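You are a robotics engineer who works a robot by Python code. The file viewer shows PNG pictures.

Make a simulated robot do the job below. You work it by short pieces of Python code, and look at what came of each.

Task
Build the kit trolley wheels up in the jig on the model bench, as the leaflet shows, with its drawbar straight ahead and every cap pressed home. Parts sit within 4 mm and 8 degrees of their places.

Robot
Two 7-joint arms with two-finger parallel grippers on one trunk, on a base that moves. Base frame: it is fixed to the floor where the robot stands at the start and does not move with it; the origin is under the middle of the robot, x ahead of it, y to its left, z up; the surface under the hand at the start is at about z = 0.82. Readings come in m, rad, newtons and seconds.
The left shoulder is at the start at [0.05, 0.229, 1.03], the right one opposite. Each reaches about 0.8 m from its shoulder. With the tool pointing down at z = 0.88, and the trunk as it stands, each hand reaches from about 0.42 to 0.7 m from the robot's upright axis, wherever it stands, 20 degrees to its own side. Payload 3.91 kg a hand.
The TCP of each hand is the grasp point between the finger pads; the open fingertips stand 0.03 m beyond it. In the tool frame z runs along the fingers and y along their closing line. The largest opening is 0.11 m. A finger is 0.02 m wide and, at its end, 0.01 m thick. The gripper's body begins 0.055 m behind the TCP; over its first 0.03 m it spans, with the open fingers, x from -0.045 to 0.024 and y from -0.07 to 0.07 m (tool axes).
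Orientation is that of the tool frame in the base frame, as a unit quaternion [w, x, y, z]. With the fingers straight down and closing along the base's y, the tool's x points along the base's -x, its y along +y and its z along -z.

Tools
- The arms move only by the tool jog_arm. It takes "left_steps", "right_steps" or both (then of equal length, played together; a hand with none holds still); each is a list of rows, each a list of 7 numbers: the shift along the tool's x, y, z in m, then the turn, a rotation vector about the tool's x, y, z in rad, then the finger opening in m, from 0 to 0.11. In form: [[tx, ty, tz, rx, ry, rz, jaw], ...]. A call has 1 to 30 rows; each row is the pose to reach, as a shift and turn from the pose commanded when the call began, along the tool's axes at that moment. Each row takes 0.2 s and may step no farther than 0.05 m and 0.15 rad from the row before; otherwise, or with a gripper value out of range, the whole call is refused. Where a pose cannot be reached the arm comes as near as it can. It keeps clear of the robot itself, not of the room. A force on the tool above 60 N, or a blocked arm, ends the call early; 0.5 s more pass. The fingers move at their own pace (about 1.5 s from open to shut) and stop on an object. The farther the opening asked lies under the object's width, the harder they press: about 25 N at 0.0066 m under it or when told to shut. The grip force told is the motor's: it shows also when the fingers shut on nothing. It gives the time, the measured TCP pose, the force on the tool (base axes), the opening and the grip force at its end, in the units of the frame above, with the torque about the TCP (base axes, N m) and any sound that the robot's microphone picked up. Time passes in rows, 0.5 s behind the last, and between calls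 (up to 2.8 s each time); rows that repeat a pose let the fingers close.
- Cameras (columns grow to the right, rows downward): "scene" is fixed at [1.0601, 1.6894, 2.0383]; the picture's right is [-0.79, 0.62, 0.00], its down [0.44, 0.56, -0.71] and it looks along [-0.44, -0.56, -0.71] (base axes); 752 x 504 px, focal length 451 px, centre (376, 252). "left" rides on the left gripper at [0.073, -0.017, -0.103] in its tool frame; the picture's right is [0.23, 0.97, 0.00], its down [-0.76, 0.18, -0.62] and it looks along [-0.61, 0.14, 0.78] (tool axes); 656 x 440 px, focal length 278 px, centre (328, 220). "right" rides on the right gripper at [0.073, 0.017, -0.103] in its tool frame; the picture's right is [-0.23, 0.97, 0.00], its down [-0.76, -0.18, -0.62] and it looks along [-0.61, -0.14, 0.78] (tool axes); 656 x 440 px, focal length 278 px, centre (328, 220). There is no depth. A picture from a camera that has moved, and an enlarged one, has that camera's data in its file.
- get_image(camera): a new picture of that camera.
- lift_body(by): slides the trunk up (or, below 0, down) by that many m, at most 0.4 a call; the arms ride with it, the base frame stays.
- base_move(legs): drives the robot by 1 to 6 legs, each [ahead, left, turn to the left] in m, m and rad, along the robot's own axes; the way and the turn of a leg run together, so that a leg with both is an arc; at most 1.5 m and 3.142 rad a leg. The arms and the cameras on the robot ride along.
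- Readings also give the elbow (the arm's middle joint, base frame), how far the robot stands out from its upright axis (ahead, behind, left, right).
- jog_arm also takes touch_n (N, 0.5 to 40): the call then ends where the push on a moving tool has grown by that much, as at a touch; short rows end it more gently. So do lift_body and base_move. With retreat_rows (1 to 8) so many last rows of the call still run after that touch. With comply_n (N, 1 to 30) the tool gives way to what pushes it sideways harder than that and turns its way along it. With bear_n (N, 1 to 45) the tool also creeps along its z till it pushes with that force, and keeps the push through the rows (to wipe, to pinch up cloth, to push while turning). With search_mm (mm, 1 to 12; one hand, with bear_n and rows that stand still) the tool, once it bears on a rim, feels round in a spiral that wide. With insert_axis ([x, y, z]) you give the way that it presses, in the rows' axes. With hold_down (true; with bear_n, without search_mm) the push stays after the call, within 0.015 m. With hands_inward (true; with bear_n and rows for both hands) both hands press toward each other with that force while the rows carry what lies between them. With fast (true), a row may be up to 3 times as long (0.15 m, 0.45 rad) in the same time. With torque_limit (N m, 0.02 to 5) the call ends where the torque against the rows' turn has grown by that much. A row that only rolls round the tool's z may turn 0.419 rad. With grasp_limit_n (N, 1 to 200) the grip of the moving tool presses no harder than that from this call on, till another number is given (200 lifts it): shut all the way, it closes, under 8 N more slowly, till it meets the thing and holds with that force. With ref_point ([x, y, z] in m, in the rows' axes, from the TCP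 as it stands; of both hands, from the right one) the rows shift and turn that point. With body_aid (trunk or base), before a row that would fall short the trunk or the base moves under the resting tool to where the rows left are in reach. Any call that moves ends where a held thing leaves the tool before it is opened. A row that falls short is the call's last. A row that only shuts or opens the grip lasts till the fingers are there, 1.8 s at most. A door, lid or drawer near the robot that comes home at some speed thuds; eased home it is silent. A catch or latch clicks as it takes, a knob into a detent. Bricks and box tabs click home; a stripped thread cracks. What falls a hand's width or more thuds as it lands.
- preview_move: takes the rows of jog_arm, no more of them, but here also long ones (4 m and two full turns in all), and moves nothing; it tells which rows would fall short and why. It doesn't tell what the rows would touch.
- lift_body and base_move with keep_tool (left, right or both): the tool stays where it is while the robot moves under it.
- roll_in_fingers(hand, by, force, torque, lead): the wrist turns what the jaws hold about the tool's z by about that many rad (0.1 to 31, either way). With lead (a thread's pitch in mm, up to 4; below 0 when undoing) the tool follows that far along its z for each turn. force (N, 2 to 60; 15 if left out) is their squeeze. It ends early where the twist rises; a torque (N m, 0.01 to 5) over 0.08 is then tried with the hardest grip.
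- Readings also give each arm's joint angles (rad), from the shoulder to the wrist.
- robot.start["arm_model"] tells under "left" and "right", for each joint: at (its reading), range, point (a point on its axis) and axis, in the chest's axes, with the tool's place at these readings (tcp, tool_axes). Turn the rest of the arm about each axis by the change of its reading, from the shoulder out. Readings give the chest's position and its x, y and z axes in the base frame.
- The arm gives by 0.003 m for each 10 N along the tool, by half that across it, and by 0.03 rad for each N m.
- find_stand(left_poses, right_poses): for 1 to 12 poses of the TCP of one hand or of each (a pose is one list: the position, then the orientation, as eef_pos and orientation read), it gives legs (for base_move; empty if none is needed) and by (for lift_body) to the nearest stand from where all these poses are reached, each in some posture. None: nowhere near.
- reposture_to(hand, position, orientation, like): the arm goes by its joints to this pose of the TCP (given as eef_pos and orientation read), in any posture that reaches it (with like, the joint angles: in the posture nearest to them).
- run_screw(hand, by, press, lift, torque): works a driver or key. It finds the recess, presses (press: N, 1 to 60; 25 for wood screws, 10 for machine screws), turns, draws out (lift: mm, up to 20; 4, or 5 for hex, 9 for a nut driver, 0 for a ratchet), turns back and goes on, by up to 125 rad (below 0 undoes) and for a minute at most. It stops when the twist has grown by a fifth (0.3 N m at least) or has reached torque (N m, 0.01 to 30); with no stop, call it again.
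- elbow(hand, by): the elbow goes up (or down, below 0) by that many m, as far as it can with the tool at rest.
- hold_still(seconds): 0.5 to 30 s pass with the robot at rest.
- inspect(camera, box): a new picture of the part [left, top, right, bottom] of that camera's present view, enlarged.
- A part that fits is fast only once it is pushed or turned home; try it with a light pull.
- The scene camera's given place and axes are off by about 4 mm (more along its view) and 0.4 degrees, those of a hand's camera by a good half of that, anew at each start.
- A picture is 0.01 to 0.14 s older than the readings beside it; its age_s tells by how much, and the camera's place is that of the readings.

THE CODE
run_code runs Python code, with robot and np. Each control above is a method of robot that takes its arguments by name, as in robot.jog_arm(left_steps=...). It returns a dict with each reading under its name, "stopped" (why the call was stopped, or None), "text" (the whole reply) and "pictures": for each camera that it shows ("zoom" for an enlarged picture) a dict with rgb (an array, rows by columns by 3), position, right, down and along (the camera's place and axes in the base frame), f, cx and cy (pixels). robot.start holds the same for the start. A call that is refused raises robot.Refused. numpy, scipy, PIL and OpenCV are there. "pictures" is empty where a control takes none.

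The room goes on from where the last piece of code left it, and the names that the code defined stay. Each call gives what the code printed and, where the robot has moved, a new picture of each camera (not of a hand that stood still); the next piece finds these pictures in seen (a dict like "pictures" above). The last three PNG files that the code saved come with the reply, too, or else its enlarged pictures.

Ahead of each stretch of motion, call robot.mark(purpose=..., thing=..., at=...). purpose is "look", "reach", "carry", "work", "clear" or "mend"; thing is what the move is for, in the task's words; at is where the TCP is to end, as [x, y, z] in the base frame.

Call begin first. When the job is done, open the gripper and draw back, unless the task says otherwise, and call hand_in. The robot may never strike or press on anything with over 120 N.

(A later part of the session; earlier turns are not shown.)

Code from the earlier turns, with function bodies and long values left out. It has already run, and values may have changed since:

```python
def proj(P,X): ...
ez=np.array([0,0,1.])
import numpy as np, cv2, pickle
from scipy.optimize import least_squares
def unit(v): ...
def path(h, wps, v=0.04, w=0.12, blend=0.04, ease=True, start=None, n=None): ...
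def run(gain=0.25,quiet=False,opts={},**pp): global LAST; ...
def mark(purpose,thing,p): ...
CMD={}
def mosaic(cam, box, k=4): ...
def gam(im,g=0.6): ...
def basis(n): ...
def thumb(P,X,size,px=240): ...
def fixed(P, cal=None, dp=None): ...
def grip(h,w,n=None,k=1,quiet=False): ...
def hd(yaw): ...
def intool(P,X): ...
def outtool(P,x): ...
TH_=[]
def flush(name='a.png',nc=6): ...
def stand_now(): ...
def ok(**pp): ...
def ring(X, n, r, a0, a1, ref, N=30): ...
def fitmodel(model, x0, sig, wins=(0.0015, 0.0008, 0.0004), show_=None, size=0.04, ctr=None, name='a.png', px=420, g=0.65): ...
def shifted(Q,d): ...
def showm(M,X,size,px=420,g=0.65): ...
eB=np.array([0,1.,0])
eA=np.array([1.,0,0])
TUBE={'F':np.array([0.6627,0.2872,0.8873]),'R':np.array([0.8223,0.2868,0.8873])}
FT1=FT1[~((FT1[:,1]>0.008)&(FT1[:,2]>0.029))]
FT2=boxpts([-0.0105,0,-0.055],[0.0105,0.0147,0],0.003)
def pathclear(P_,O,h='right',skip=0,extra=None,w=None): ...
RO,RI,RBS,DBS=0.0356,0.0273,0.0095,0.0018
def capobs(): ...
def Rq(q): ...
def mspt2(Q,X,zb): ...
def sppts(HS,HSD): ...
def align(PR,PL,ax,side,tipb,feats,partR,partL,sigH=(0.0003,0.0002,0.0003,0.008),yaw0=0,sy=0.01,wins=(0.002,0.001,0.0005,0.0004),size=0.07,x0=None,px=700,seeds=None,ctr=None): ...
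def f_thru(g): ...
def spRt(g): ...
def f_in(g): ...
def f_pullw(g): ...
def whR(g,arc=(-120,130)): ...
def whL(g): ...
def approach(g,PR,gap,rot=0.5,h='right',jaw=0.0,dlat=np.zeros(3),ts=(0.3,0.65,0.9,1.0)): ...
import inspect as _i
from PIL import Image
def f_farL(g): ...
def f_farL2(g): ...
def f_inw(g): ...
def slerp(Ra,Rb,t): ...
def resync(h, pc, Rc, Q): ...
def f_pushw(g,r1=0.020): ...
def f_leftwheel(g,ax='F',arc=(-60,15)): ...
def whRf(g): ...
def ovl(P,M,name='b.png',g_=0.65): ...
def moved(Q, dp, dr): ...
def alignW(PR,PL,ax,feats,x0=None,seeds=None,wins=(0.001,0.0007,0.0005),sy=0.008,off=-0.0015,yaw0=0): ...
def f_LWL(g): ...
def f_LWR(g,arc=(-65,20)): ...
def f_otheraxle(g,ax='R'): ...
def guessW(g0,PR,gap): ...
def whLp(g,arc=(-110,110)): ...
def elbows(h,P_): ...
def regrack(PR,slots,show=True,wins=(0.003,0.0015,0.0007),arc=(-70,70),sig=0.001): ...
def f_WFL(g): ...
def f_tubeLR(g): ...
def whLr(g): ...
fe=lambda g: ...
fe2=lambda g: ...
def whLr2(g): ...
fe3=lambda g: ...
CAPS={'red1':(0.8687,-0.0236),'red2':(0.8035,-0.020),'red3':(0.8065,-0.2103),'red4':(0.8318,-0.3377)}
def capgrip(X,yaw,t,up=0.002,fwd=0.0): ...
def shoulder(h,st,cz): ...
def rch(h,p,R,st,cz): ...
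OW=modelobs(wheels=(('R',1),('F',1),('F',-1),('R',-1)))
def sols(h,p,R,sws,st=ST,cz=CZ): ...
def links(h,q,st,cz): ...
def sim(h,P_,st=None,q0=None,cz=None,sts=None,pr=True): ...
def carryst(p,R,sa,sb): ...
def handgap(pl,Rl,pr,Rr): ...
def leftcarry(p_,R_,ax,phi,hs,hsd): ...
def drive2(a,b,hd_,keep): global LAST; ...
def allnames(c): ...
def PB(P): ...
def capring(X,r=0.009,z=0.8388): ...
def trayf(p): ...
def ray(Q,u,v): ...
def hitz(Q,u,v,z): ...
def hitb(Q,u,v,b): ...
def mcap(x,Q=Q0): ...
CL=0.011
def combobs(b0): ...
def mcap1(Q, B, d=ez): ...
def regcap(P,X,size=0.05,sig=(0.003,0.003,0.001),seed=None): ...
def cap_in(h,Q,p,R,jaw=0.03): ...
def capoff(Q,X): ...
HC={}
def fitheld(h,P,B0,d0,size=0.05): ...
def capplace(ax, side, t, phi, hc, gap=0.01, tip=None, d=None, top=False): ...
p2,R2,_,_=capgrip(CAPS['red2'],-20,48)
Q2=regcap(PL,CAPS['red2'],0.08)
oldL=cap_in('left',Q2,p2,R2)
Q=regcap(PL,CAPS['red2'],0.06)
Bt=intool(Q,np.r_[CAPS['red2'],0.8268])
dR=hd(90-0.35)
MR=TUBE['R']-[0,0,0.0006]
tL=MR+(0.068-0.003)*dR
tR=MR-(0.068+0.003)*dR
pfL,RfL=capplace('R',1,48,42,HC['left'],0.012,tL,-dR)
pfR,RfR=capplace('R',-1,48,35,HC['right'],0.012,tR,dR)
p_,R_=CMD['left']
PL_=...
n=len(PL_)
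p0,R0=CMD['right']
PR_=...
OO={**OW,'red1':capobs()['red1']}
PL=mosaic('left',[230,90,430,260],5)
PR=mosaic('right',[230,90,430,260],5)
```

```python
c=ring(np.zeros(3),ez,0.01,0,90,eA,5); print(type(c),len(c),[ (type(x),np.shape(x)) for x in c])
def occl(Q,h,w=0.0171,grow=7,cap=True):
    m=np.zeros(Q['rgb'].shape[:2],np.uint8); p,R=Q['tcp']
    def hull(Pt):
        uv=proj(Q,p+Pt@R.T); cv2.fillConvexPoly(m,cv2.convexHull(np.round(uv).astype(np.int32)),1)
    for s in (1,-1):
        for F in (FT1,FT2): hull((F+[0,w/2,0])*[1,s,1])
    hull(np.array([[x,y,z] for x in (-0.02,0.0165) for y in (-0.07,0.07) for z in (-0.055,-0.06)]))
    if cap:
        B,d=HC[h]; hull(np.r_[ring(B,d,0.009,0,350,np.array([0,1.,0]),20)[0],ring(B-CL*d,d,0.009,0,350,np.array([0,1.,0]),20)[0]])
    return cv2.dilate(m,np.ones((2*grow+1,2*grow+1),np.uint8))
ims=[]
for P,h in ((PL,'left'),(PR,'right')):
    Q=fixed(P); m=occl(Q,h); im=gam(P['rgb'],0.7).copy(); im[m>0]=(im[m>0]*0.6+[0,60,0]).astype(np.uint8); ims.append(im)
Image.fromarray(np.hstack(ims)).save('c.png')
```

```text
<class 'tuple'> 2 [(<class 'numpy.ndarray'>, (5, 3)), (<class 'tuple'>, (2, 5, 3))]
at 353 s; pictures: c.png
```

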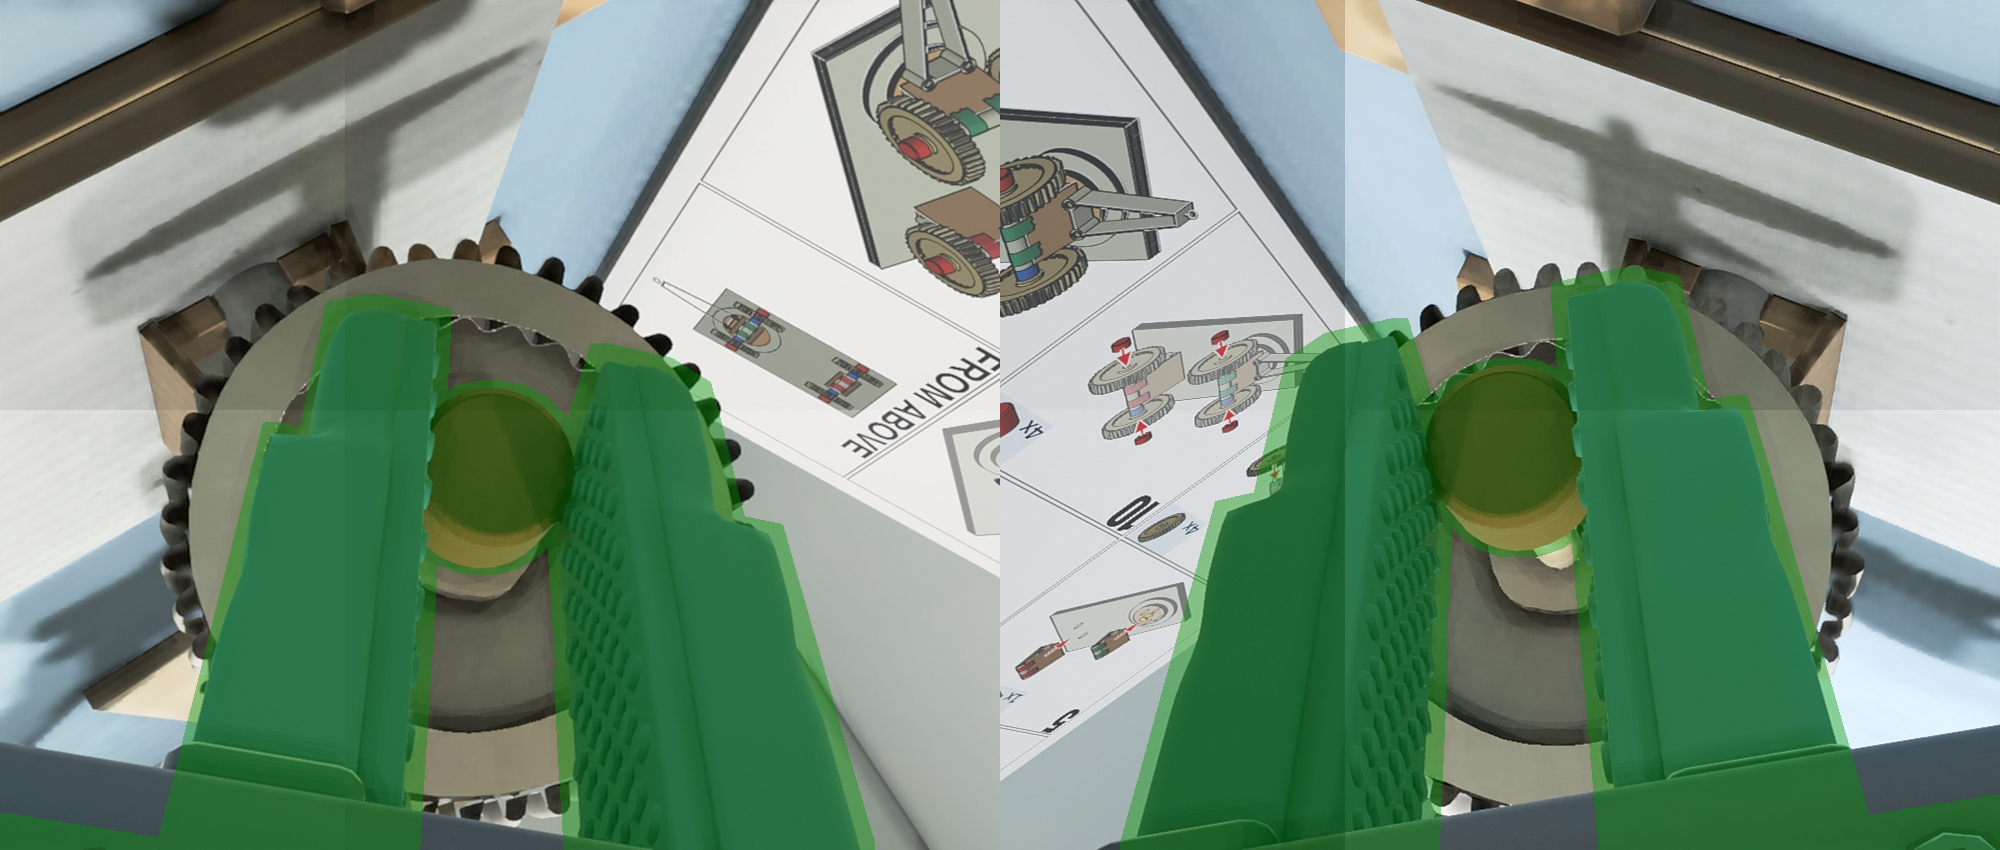

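```python
exec(_i.getsource(occl).replace('0.0165','0.0245'))
def sub(c,k): return (c[0][k],tuple(a[k] for a in c[1]))
def fitend(h,P,Cw,d,x0=None,wins=(0.003,0.002,0.001,0.0006),size=0.10,sag=0.0007,held=True):
    # Cw: expected centre of the wheel's outer ring face; d: direction into the trolley. Returns cap's offset from the axle's line.
    Q0=fixed(P); m=occl(Q0,h,cap=held); H,W=m.shape; x=np.zeros(5) if x0 is None else np.array(x0)
    def curves(x):
        Q=shifted(Q0,x[:3]); s=unit(d+x[3]*eA+x[4]*ez)
        return Q,[ring(Cw,s,RI,0,358,ez,120),ring(Cw,s,RO,0,358,ez,140),ring(Cw+DBS*s,s,RBS,0,354,ez,50)]
    for ws in (wins[:2],wins[2:]):
        Q,cs=curves(x); ks=[]
        for c in cs:
            uv=np.round(proj(Q,c[0])).astype(int); k=(uv[:,0]>9)&(uv[:,0]<W-9)&(uv[:,1]>9)&(uv[:,1]<H-9); k[k]=m[uv[k,1],uv[k,0]]==0; ks.append(k)
        def f(x):
            Q,cs=curves(x); return [(Q,sub(c,k),{}) for c,k in zip(cs,ks) if k.sum()>3]
        x=fitmodel(f,x,[0.002,0.002,0.002,0.008,0.008],wins=ws)
    Q=shifted(Q0,x[:3]); showm(f(x),Cw,size,900)
    B=outtool(Q,HC[h][0]); v=B-(Cw+sag*ez); gap=-(v@d); lat=v+gap*d
    print('  %s: open end to wheel face %.1f mm, lateral a %.2f z %.2f, axis err'%(h,gap*1000,lat[0]*1000,lat[2]*1000),np.round(np.degrees(np.cross(Q['tcp'][1]@HC[h][1],d)),1),'shift',np.round(x[:3]*1000,1))
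    return dict(x=x,gap=gap,lat=lat,Q=Q,d=d,Cw=Cw)
CwL=MR+0.060*dR-[0,0,0.0007]; CwR=MR-0.0611*dR-[0,0,0.0007]
TH_.clear(); eL=fitend('left',PL,CwL,-dR); eR=fitend('right',PR,CwR,dR); flush()
```

```text
fit [-0.0004  0.0001 -0.0012  0.0005 -0.0035] sd*1e3 [0.1  0.4  0.09 7.22 7.48] res [0.39 0.16 0.21]
  fit [-0.0006  0.0002 -0.001  -0.0016 -0.0046] sd*1e3 [0.09 0.34 0.07 6.79 7.08] res [0.23 0.12 0.31]
  left: open end to wheel face 16.2 mm, lateral a -1.55 z -1.05, axis err [-0.1  0.  -0.1] shift [-0.6  0.2 -1. ]
  fit [-0.0002 -0.0032  0.0002 -0.003   0.0021] sd*1e3 [0.08 0.33 0.06 7.22 7.3 ] res [0.13 0.18 0.24]
  fit [-0.0002 -0.0035  0.0002 -0.0082  0.0048] sd*1e3 [0.08 0.33 0.06 6.94 7.24] res [0.2  0.1  0.24]
  right: open end to wheel face 25.3 mm, lateral a 1.70 z -1.98, axis err [ 0.1 -0.   0. ] shift [-0.2 -3.5  0.2]
at 353 s; pictures: a.png
```

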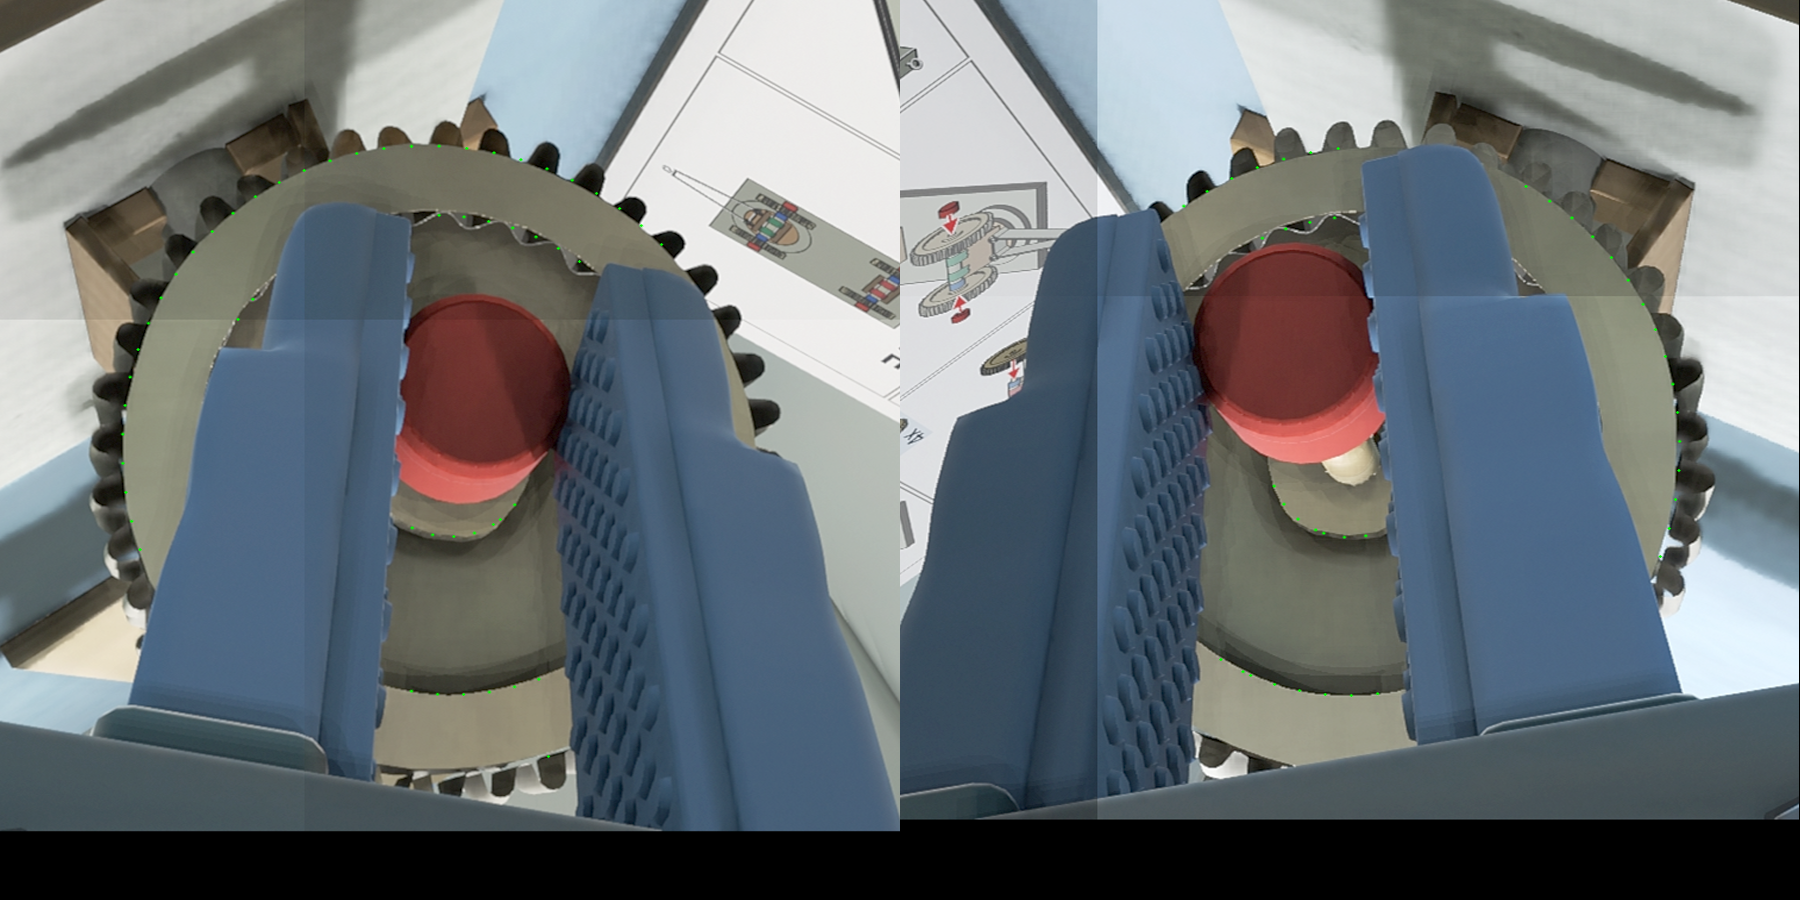

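```python
def both(dL,dR_,ts=(0.3,0.65,0.9,1.0),opts={},lead=1.4,dirs=None):
    out={}
    for h,v in (('left',dL),('right',dR_)):
        p,R=CMD[h]; al=(v@eB)*eB
        out[h]=[(p+al*t+(v-al)*min(1,t*lead),R,0.0) for t in ts]
    return run(gain=0,opts=opts,**out)
def look(gL,gR,eL,eR):
    global PL,PR
    PL=mosaic('left',[230,100,430,260],5); PR=mosaic('right',[230,100,430,260],5); TH_.clear(); o=[]
    for h,P,e,g_ in (('left',PL,eL,gL),('right',PR,eR,gR)):
        x0=e['x'].copy(); x0[:3]=e['Cw']+0.0007*ez-g_*e['d']-outtool(fixed(P),HC[h][0]); x0[3:]*=0.5
        o.append(fitend(h,P,e['Cw'],e['d'],x0,wins=(0.002,0.0015,0.001,0.0006)))
    flush(); return o
mv=lambda e,g_,k=1.0:(e['gap']-g_)*e['d']-k*e['lat']
r=both(mv(eL,0.007),mv(eR,0.0125))
eL,eR=look(0.007,0.0125,eL,eR)
```

```text
t=354.2 stopped: None
  left p [0.8118 0.3834 0.9003] dcmd [-1.4 -1.3  0.3] [ 0.1  -0.32  0.11] F [0.4 0.6 0.4] T [ 0.01 -0.    0.02] w 0.0172 g 24.9
    elbow [0.418 0.494 1.014] q [ 1.33  0.69 -1.27  0.82  2.22 -1.03 -2.12] chest z 1.0677
  right p [0.8123 0.1856 0.9007] dcmd [ 1.8 -0.9 -1.2] [-0.14 -0.03 -0.  ] F [ 0.4  0.2 -0.1] T [-0.01  0.02  0.02] w 0.0171 g 25.2
    elbow [ 0.534 -0.164  0.988] q [ 1.28  0.15 -1.2   1.05  1.24 -0.79 -0.92] chest z 1.0677
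   left joints allow a turn about the tool's z of: [0.873, -5.236] | right joints allow a turn about the tool's z of: [4.363, -2.094]
  fit [ 0.     -0.0004 -0.0005 -0.0031 -0.0081] sd*1e3 [0.08 0.38 0.1  7.13 6.66] res [0.45 0.15 0.11]
  fit [ 0.0002 -0.0011 -0.0007 -0.0087 -0.0131] sd*1e3 [0.09 0.38 0.09 6.97 7.17] res [0.25 0.18 0.12]
  left: open end to wheel face 6.0 mm, lateral a 1.47 z -0.33, axis err [-0.1  0.   0. ] shift [ 0.2 -1.1 -0.7]
  fit [-0.0001 -0.0036 -0.0004 -0.0078  0.003 ] sd*1e3 [0.1  0.36 0.08 7.1  7.25] res [0.16 0.12 0.27]
  fit [-0.0001 -0.0034 -0.0005 -0.0118  0.0031] sd*1e3 [0.1  0.36 0.08 6.97 7.27] res [0.13 0.14 0.26]
  right: open end to wheel face 13.1 mm, lateral a -0.56 z -0.10, axis err [ 0.1 -0.  -0.1] shift [-0.1 -3.4 -0.5]
at 354 s; pictures: scene, right, left, a.png
```

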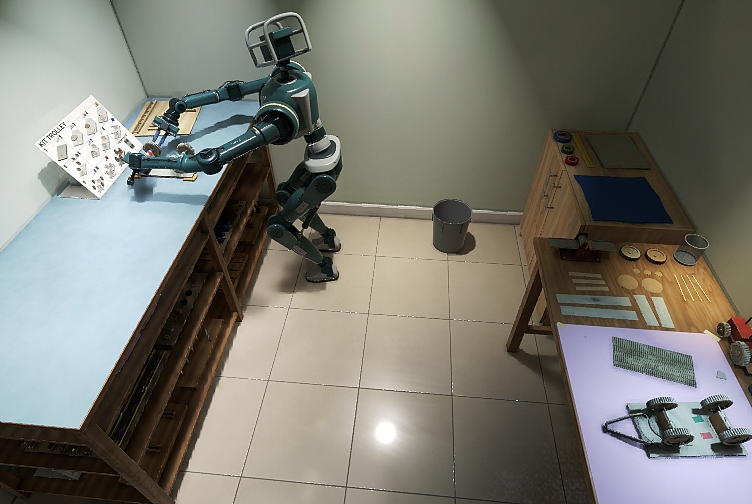

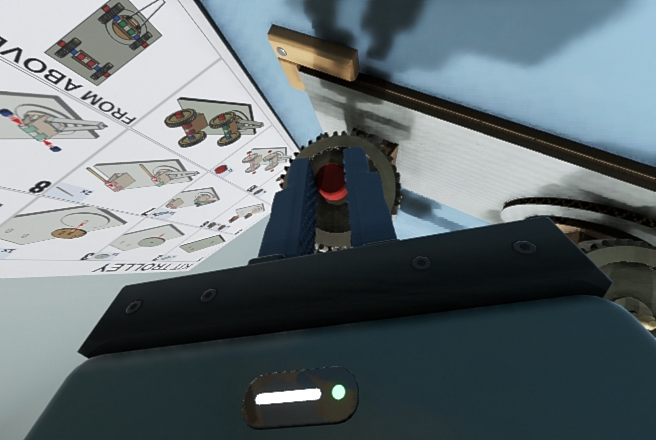

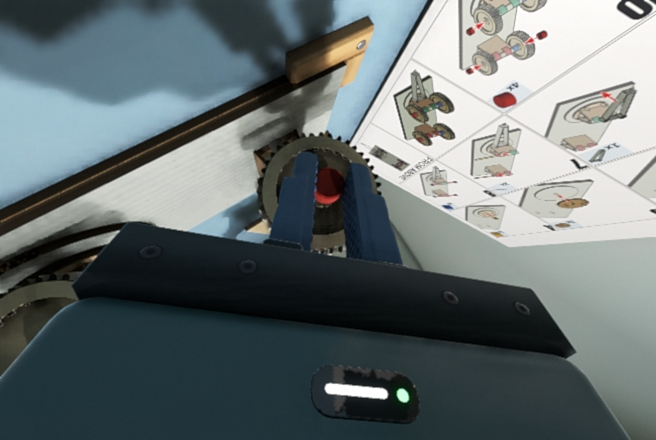

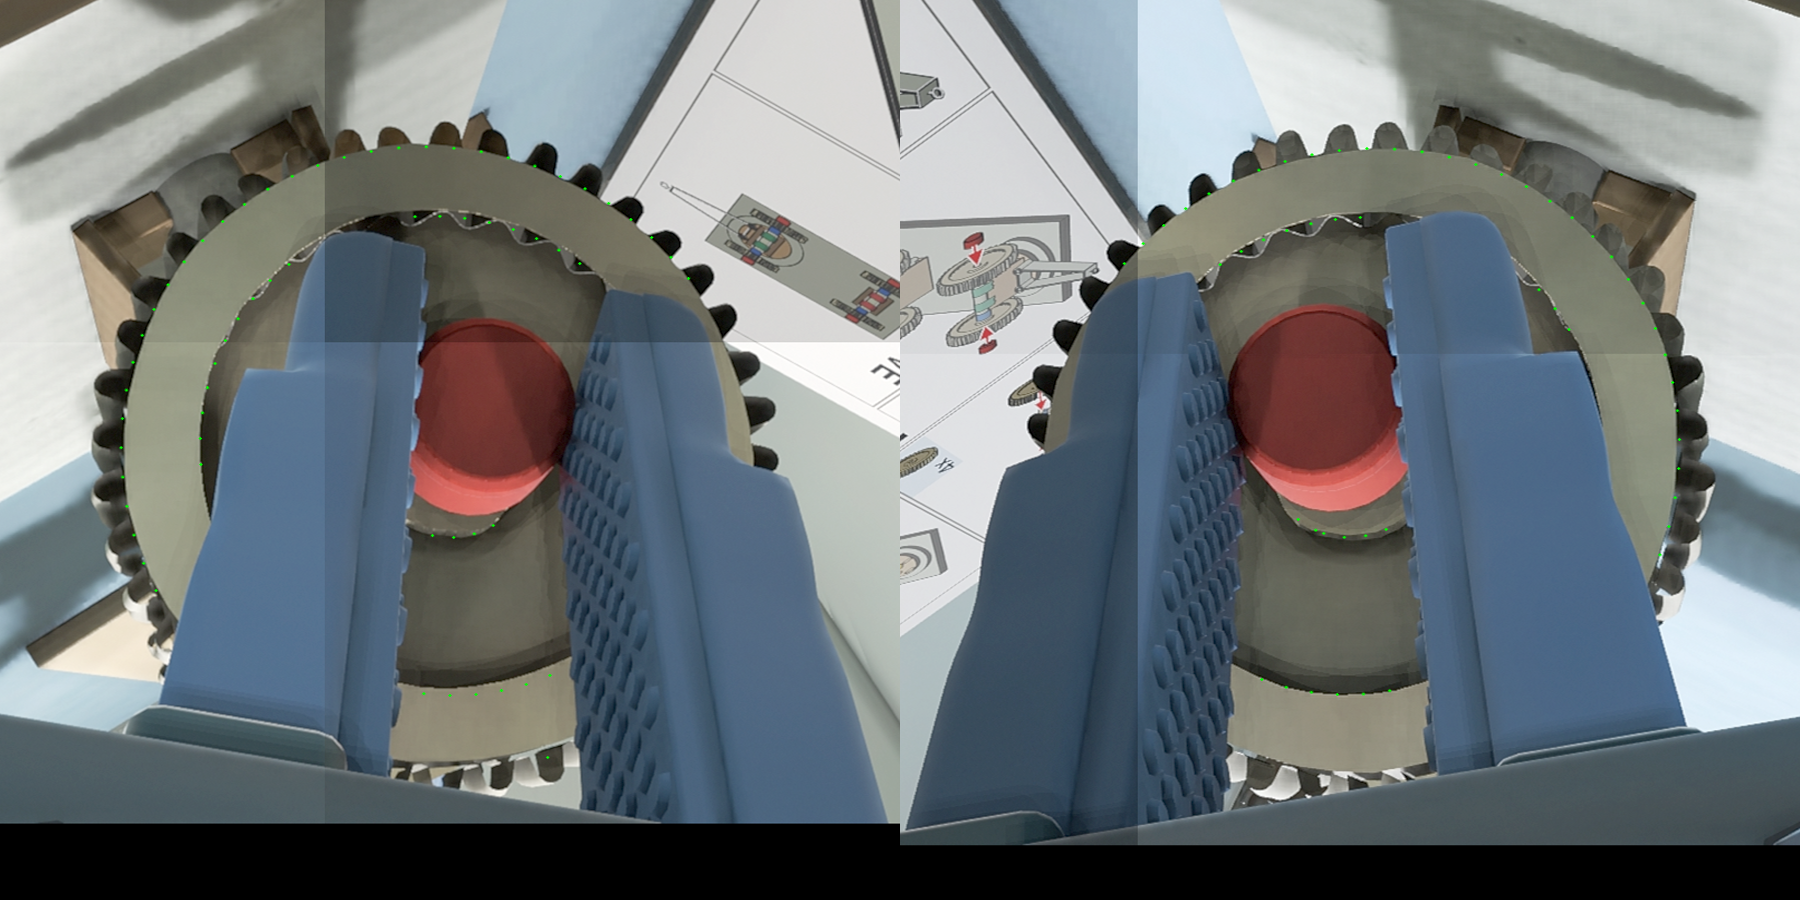

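```python
from scipy.ndimage import map_coordinates, gaussian_filter
from scipy.optimize import minimize
def search_start(h,P,Cw,d,x0,rng=0.003,held=True):
    Q0=fixed(P); m=occl(Q0,h,grow=12,cap=held); H,W=m.shape; G=np.log(gaussian_filter(P['rgb'].astype(float).mean(2),1.5)+12)
    s=unit(d+x0[3]*eA+x0[4]*ez); Q=shifted(Q0,x0[:3]); Pts=[];Ns=[];Sg=[]
    for r_,sg in ((RI,1),(RO,0)):
        c=ring(Cw,s,r_,0,358,ez,160)[0]; uv=proj(Q,c); k=(uv[:,0]>25)&(uv[:,0]<W-25)&(uv[:,1]>25)&(uv[:,1]<H-25); k[k]=m[uv[k,1].astype(int),uv[k,0].astype(int)]==0
        Pts.append(c[k]); Ns.append((c[k]-Cw)/r_); Sg.append(np.full(k.sum(),sg))
    Pts,Ns,Sg=map(np.concatenate,(Pts,Ns,Sg)); u=unit(Cw-Q['position']); e1,e2=basis(u); best=[]
    def score(dx):
        a=proj(Q,Pts-dx+0.0004*Ns); b=proj(Q,Pts-dx-0.0004*Ns)
        g_=map_coordinates(G,[a[:,1]-.5,a[:,0]-.5],order=1,mode='nearest')-map_coordinates(G,[b[:,1]-.5,b[:,0]-.5],order=1,mode='nearest')
        return np.mean(np.where(Sg==1,np.clip(g_,-0.1,0.3),np.clip(np.abs(g_),0,0.3)))
    for i in np.arange(-rng,rng+1e-9,0.0003):
        for j in np.arange(-rng,rng+1e-9,0.0003):
            for k in (-0.003,-0.0015,0,0.0015,0.003):
                dx=i*e1+j*e2+k*u; best.append((score(dx),dx))
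    sc,dx=max(best,key=lambda t:t[0]); x=np.array(x0,float); x[:3]+=dx; return x
def refit(gL,gR,eL,eR):
    TH_.clear(); o=[]
    for h,P,e,g_ in (('left',PL,eL,gL),('right',PR,eR,gR)):
        x0=e['x'].copy(); x0[:3]=e['Cw']+0.0007*ez-g_*e['d']-outtool(fixed(P),HC[h][0]); x0[3:]=0
        x0=search_start(h,P,e['Cw'],e['d'],x0)
        o.append(fitend(h,P,e['Cw'],e['d'],x0,wins=(0.0007,0.0006,0.0005,0.0005)))
    flush(); return o
def look(gL,gR,eL,eR):
    global PL,PR
    PL=mosaic('left',[230,100,430,260],5); PR=mosaic('right',[230,100,430,260],5); return refit(gL,gR,eL,eR)
eL,eR=refit(0.007,0.0125,eL,eR)
```

```text
fit [-0.     -0.0002 -0.0004 -0.0011 -0.0061] sd*1e3 [0.08 0.4  0.1  6.95 7.  ] res [0.28 0.13 0.08]
  fit [ 0.0002 -0.001  -0.0007 -0.0068 -0.0113] sd*1e3 [0.09 0.39 0.09 7.05 7.21] res [0.26 0.17 0.1 ]
  left: open end to wheel face 6.1 mm, lateral a 1.48 z -0.32, axis err [-0.1  0.   0. ] shift [ 0.2 -1.  -0.7]
  fit [-0.0001 -0.0037 -0.0004 -0.0046  0.    ] sd*1e3 [0.09 0.35 0.08 6.95 7.28] res [0.1  0.13 0.27]
  fit [-0.0001 -0.0035 -0.0004 -0.0096  0.0004] sd*1e3 [0.1  0.35 0.08 6.93 7.25] res [0.11 0.14 0.26]
  right: open end to wheel face 13.2 mm, lateral a -0.56 z -0.07, axis err [ 0.1 -0.  -0.1] shift [-0.1 -3.5 -0.4]
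at 354 s; pictures: a.png
```

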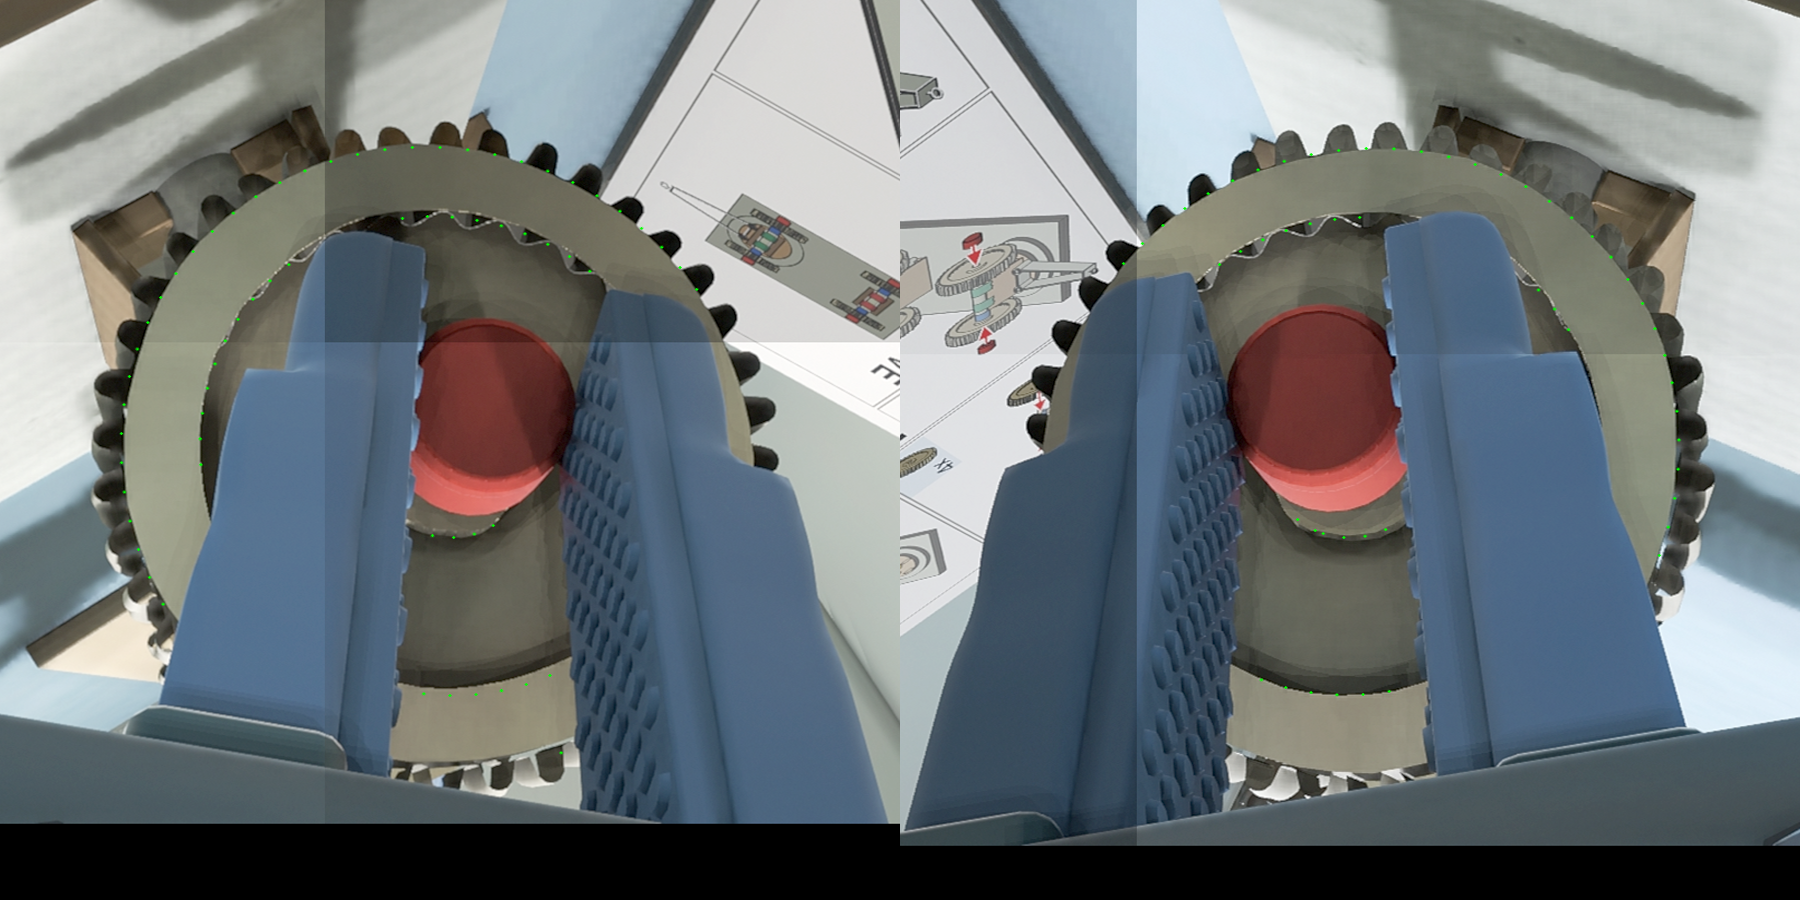

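```python
def fitend2(h,P,Cw,d,x0,held=True,sag=0.0007,size=0.10):
    x=search_start(h,P,Cw,d,x0,held=held)
    Q0=fixed(P); m=occl(Q0,h,grow=8,cap=held); H,W=m.shape; G=np.log(gaussian_filter(P['rgb'].astype(float).mean(2),1.2)+12)
    Q=shifted(Q0,x[:3]); Pts=[];Ns=[];Sg=[]
    for r_,sg in ((RI,1),(RO,0)):
        c=ring(Cw,d,r_,0,359,ez,300)[0]; uv=proj(Q,c); k=(uv[:,0]>12)&(uv[:,0]<W-12)&(uv[:,1]>12)&(uv[:,1]<H-12); k[k]=m[uv[k,1].astype(int),uv[k,0].astype(int)]==0
        Pts.append(c[k]); Ns.append((c[k]-Cw)/r_); Sg.append(np.full(k.sum(),sg))
    Pts,Ns,Sg=map(np.concatenate,(Pts,Ns,Sg))
    # the edge is taken from the smooth face of the ring outward: first place where the brightness leaves the face's level
    s=np.arange(-0.0022,0.00151,0.00005); sg=np.where(Sg==1,-1,1)[:,None]
    X=Pts[:,None,:]+(s[None,:]*sg)[:,:,None]*Ns[:,None,:]; uv=proj(Q,X.reshape(-1,3)); g_=map_coordinates(G,[uv[:,1]-.5,uv[:,0]-.5],order=1,mode='nearest').reshape(len(Pts),-1)
    gr=np.abs(np.gradient(g_,axis=1)); gr[:,s<-0.0011]=0; obs=[];idx=[]
    for i in range(len(Pts)):
        mx=gr[i].max()
        if mx<0.008: continue
        pk=[j for j in range(1,len(s)-1) if gr[i,j]>=gr[i,j-1] and gr[i,j]>gr[i,j+1] and gr[i,j]>max(0.35*mx,0.007) and s[j]>-0.001]
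        if pk: obs.append(X[i,pk[0]]); idx.append(i)
    obs=np.array(obs); uvo=proj(Q,obs); rr=np.where(Sg[idx]==1,RI,RO)
    def res(y):
        Qy=shifted(Q0,y[:3]); n=unit(d+y[3]*eA+y[4]*ez); dv=Qy['along']+((uvo[:,0]-Qy['cx'])/Qy['f'])[:,None]*Qy['right']+((uvo[:,1]-Qy['cy'])/Qy['f'])[:,None]*Qy['down']
        Xp=Qy['position']+dv*(((Cw-Qy['position'])@n)/(dv@n))[:,None]
        return np.r_[(np.linalg.norm(Xp-Cw,axis=1)-rr)/0.0004,y[3:5]/0.008]
    so=least_squares(res,x,loss='soft_l1',f_scale=0.7,x_scale=0.001); x=so.x; Q=shifted(Q0,x[:3]); e=so.fun[:-2]*0.4
    T=thumb(Q,Cw,size,900); im=gam(T['rgb'],0.65); n=unit(d+x[3]*eA+x[4]*ez)
    for r_ in (RI,RO):
        for u,v in proj(T,ring(Cw,n,r_,0,355,ez,72)[0]): cv2.circle(im,(int(u),int(v)),1,(0,255,0),-1)
    o=dict(x=x,Q=Q,d=d,Cw=Cw,n=n)
    if held:
        B=outtool(Q,HC[h][0]); v=B-(Cw+sag*ez); gap=-(v@d); lat=v+gap*d; o.update(gap=gap,lat=lat)
        for u,v in proj(T,ring(B-(CL-0.0003)*(Q['tcp'][1]@HC[h][1]),d,0.009,0,350,ez,24)[0]): cv2.circle(im,(int(u),int(v)),1,(0,255,255),-1)
        print('  %s: open end to wheel face %.1f mm, lateral a %.2f z %.2f'%(h,gap*1000,lat[0]*1000,lat[2]*1000),end='')
    print(' shift',np.round(x*1000,1),'n',len(e),'mad RI %.2f RO %.2f'%tuple(np.median(np.abs(e[Sg[idx]==k])) for k in (1,0)),'mean RI %.2f RO %.2f'%tuple(np.median(e[Sg[idx]==k]) for k in (1,0)))
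    TH_.append(im); return o
def refit(gL,gR,eL,eR):
    TH_.clear(); o=[]
    for h,P,e,g_ in (('left',PL,eL,gL),('right',PR,eR,gR)):
        x0=np.zeros(5); x0[:3]=e['Cw']+0.0007*ez-g_*e['d']-outtool(fixed(P),HC[h][0])
        o.append(fitend2(h,P,e['Cw'],e['d'],x0))
    flush(); return o
eL,eR=refit(0.007,0.0125,eL,eR)
```

```text
left: open end to wheel face 7.7 mm, lateral a 0.87 z 0.62 shift [-0.4  0.6  0.2 -0.4 -2.4] n 275 mad RI 0.13 RO 0.13 mean RI 0.04 RO -0.05
  right: open end to wheel face 13.1 mm, lateral a -0.65 z -0.04 shift [ -0.2  -3.4  -0.4 -23.7  -0.8] n 213 mad RI 0.12 RO 0.12 mean RI 0.06 RO -0.04
at 354 s; pictures: a.png
```

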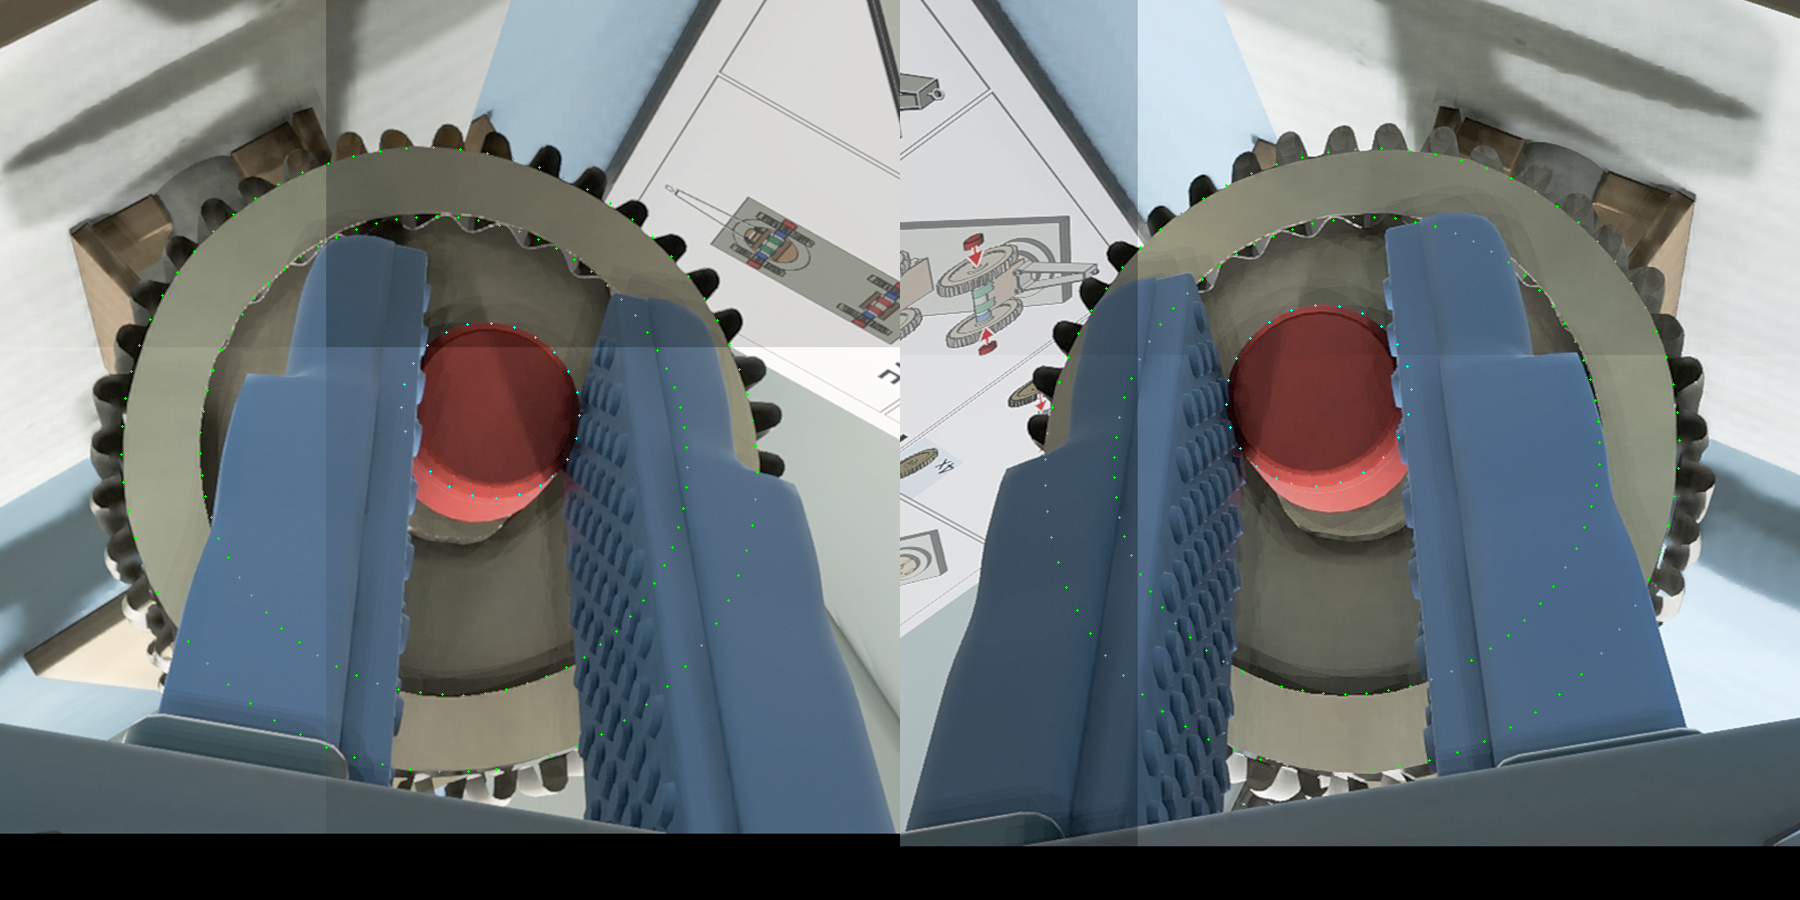

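```python
mark('work','red caps',CMD['left'][0]-0.008*eB)
r=both(mv(eL,0.0028,0.85),mv(eR,0.003,0.85),ts=(0.12,0.25,0.42,0.6,0.78,0.92,1.0),lead=6,opts={'touch_n':4})
eL,eR=look(0.0028,0.003,eL,eR)
```

```text
t=356.0 stopped: None
  left p [0.8107 0.3783 0.8988] dcmd [-1.7 -1.5 -0.6] [ 0.1  -0.32  0.11] F [-0.2 -0.5 -0.2] T [ 0.    0.   -0.03] w 0.0172 g 25.0
    elbow [0.418 0.494 1.014] q [ 1.33  0.69 -1.27  0.85  2.21 -1.01 -2.11] chest z 1.0677
  right p [0.8121 0.1971 0.9011] dcmd [ 1.   0.5 -0.9] [-0.14 -0.03 -0.  ] F [-0.8 -0.5  0.5] T [-0.01  0.03 -0.03] w 0.0171 g 25.2
    elbow [ 0.533 -0.154  0.986] q [ 1.29  0.12 -1.2   1.02  1.24 -0.78 -0.92] chest z 1.0677
   left joints allow a turn about the tool's z of: [0.873, -5.236] | right joints allow a turn about the tool's z of: [4.363, -2.094]
  left: open end to wheel face 2.4 mm, lateral a -0.27 z -0.19 shift [-0.3  1.3 -1.5 -3.3 -0.2] n 303 mad RI 0.20 RO 0.13 mean RI 0.09 RO -0.06
  right: open end to wheel face 2.1 mm, lateral a -0.55 z -0.37 shift [ -0.5  -2.7   0.3 -33.4   3.9] n 288 mad RI 0.16 RO 0.13 mean RI 0.10 RO -0.07
at 356 s; pictures: scene, right, left, a.png
```

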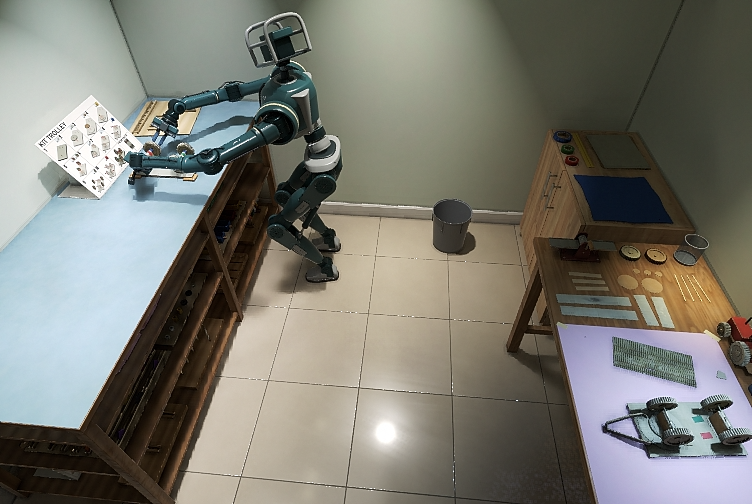

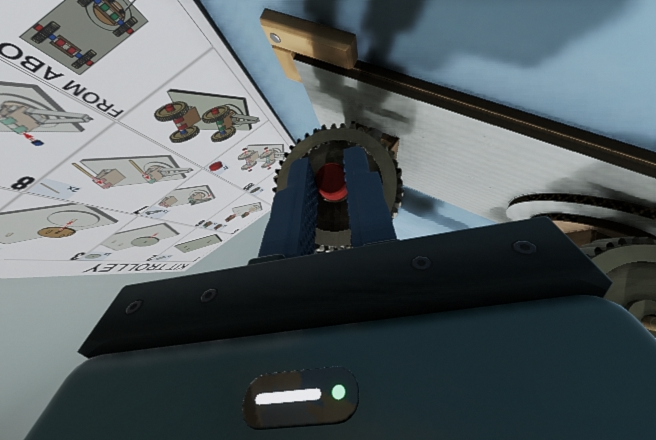

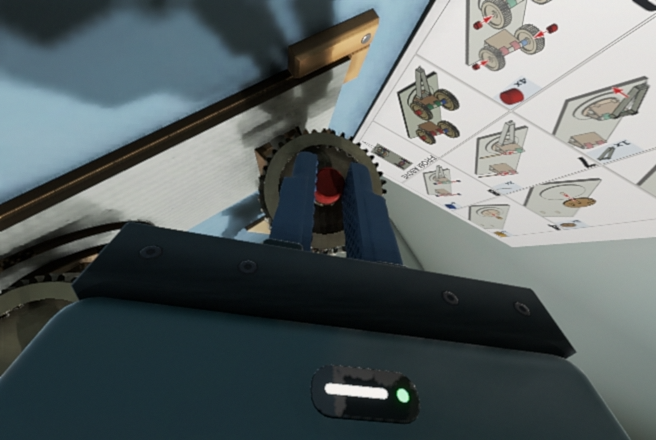

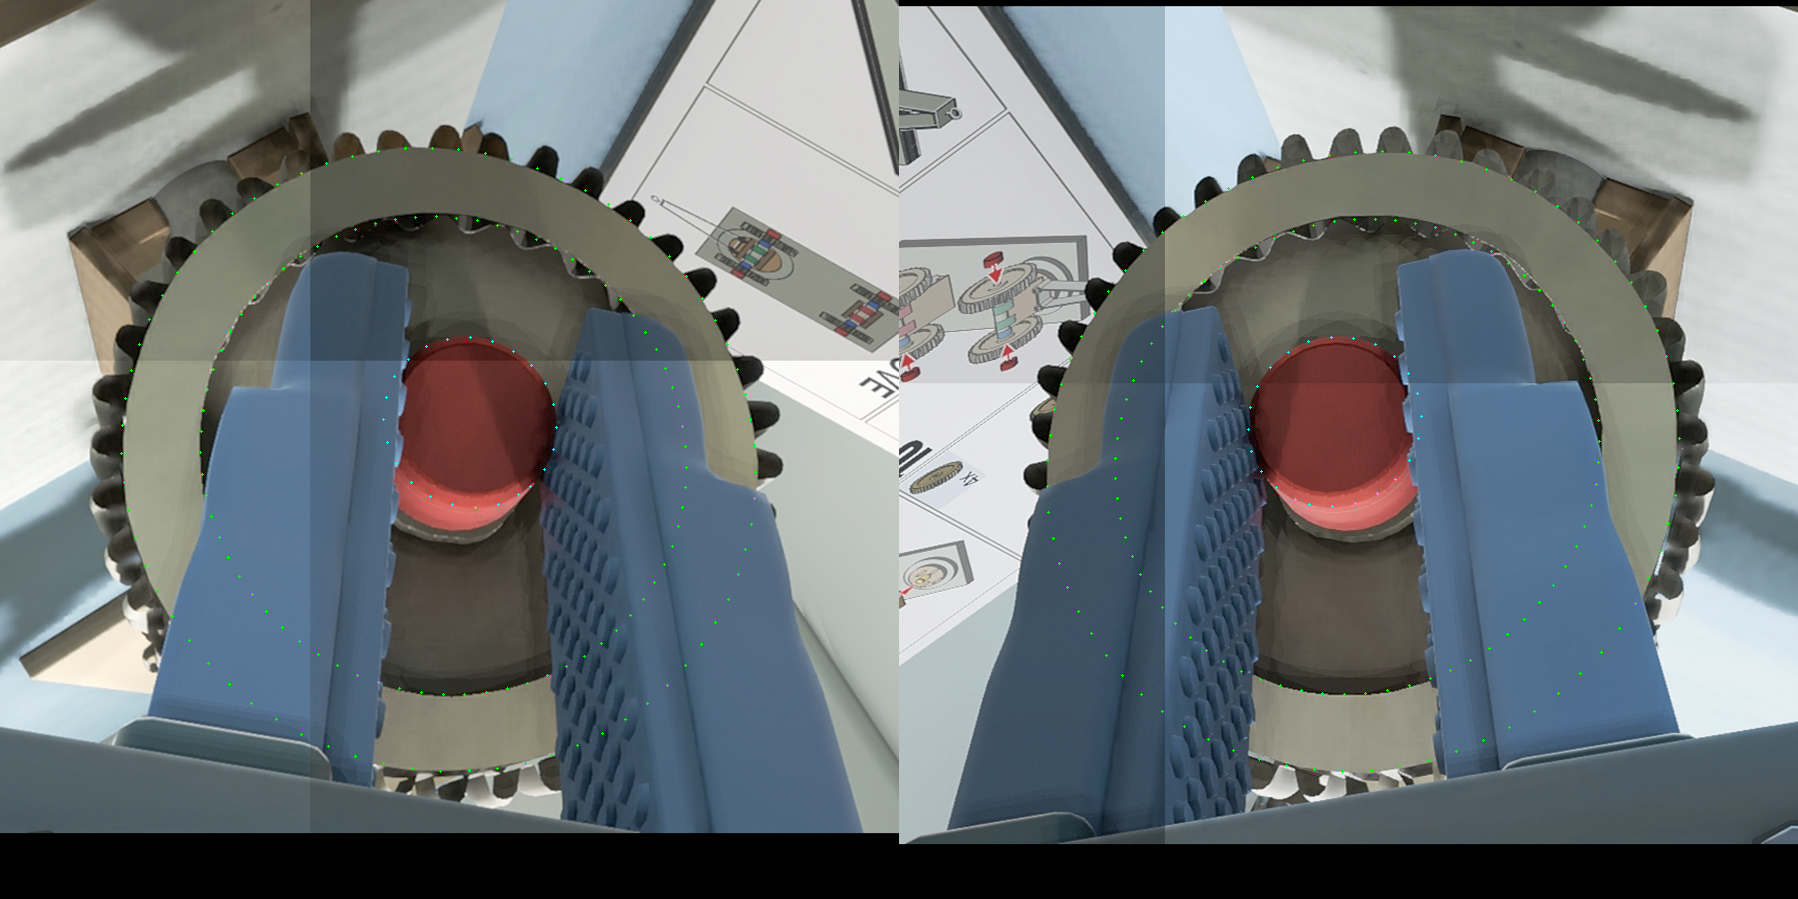

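```python
def squeeze(sL,sR,latL=np.zeros(3),latR=np.zeros(3),d=None,n=4,touch=None):
    d=dR if d is None else d
    ts=list(np.arange(1,n+1)/n)+[1.0,1.0]
    return both(-sL*d+latL,sR*d+latR,ts=ts,lead=1.0,opts={'touch_n':touch} if touch else {})
r=squeeze(0.0028,0.0032,-0.5*eL['lat'],-0.5*eR['lat'])
print([l for l in r['text'].split('\n') if 'force' in l or 'heard' in l or 'sound' in l])
eL,eR=look(0.0005,0.0005,eL,eR)
```

```text
t=357.3 stopped: None
  left p [0.8118 0.3759 0.8992] dcmd [-0.7 -1.1 -0.3] [ 0.1  -0.32  0.11] F [-0.3  0.4  0.6] T [-0.01  0.03 -0.01] w 0.0172 g 24.7
    elbow [0.418 0.494 1.014] q [ 1.33  0.69 -1.27  0.85  2.21 -1.01 -2.1 ] chest z 1.0677
  right p [0.8127 0.1986 0.8996] dcmd [ 1.2 -1.2 -2.5] [-0.14 -0.03 -0.  ] F [-1.  -0.1  0.4] T [ 0.01 -0.02  0.01] w 0.0171 g 25.4
    elbow [ 0.534 -0.155  0.992] q [ 1.29  0.11 -1.2   1.01  1.24 -0.78 -0.92] chest z 1.0677
   left joints allow a turn about the tool's z of: [0.873, -5.236] | right joints allow a turn about the tool's z of: [4.363, -2.094]
['left_force: [0.0, 0.5, 0.6]', 'left_mean force: [0.44, 0.01, -0.54]', 'left_grasp_force: 24.7', 'right_force: [-0.8, 0.6, 0.4]', 'right_mean force: [-0.42, -0.01, -0.06]', 'right_grasp_force: 25.4']
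  left: open end to wheel face 1.5 mm, lateral a -0.01 z 0.02 shift [ 0.9  2.4  0.  -5.7 -1.8] n 317 mad RI 0.17 RO 0.16 mean RI 0.10 RO -0.08
  right: open end to wheel face 1.9 mm, lateral a -0.40 z -0.31 shift [ -1.2  -4.8   0.7 -32.8   5. ] n 290 mad RI 0.20 RO 0.12 mean RI 0.11 RO -0.06
at 357 s; pictures: scene, a.png
```

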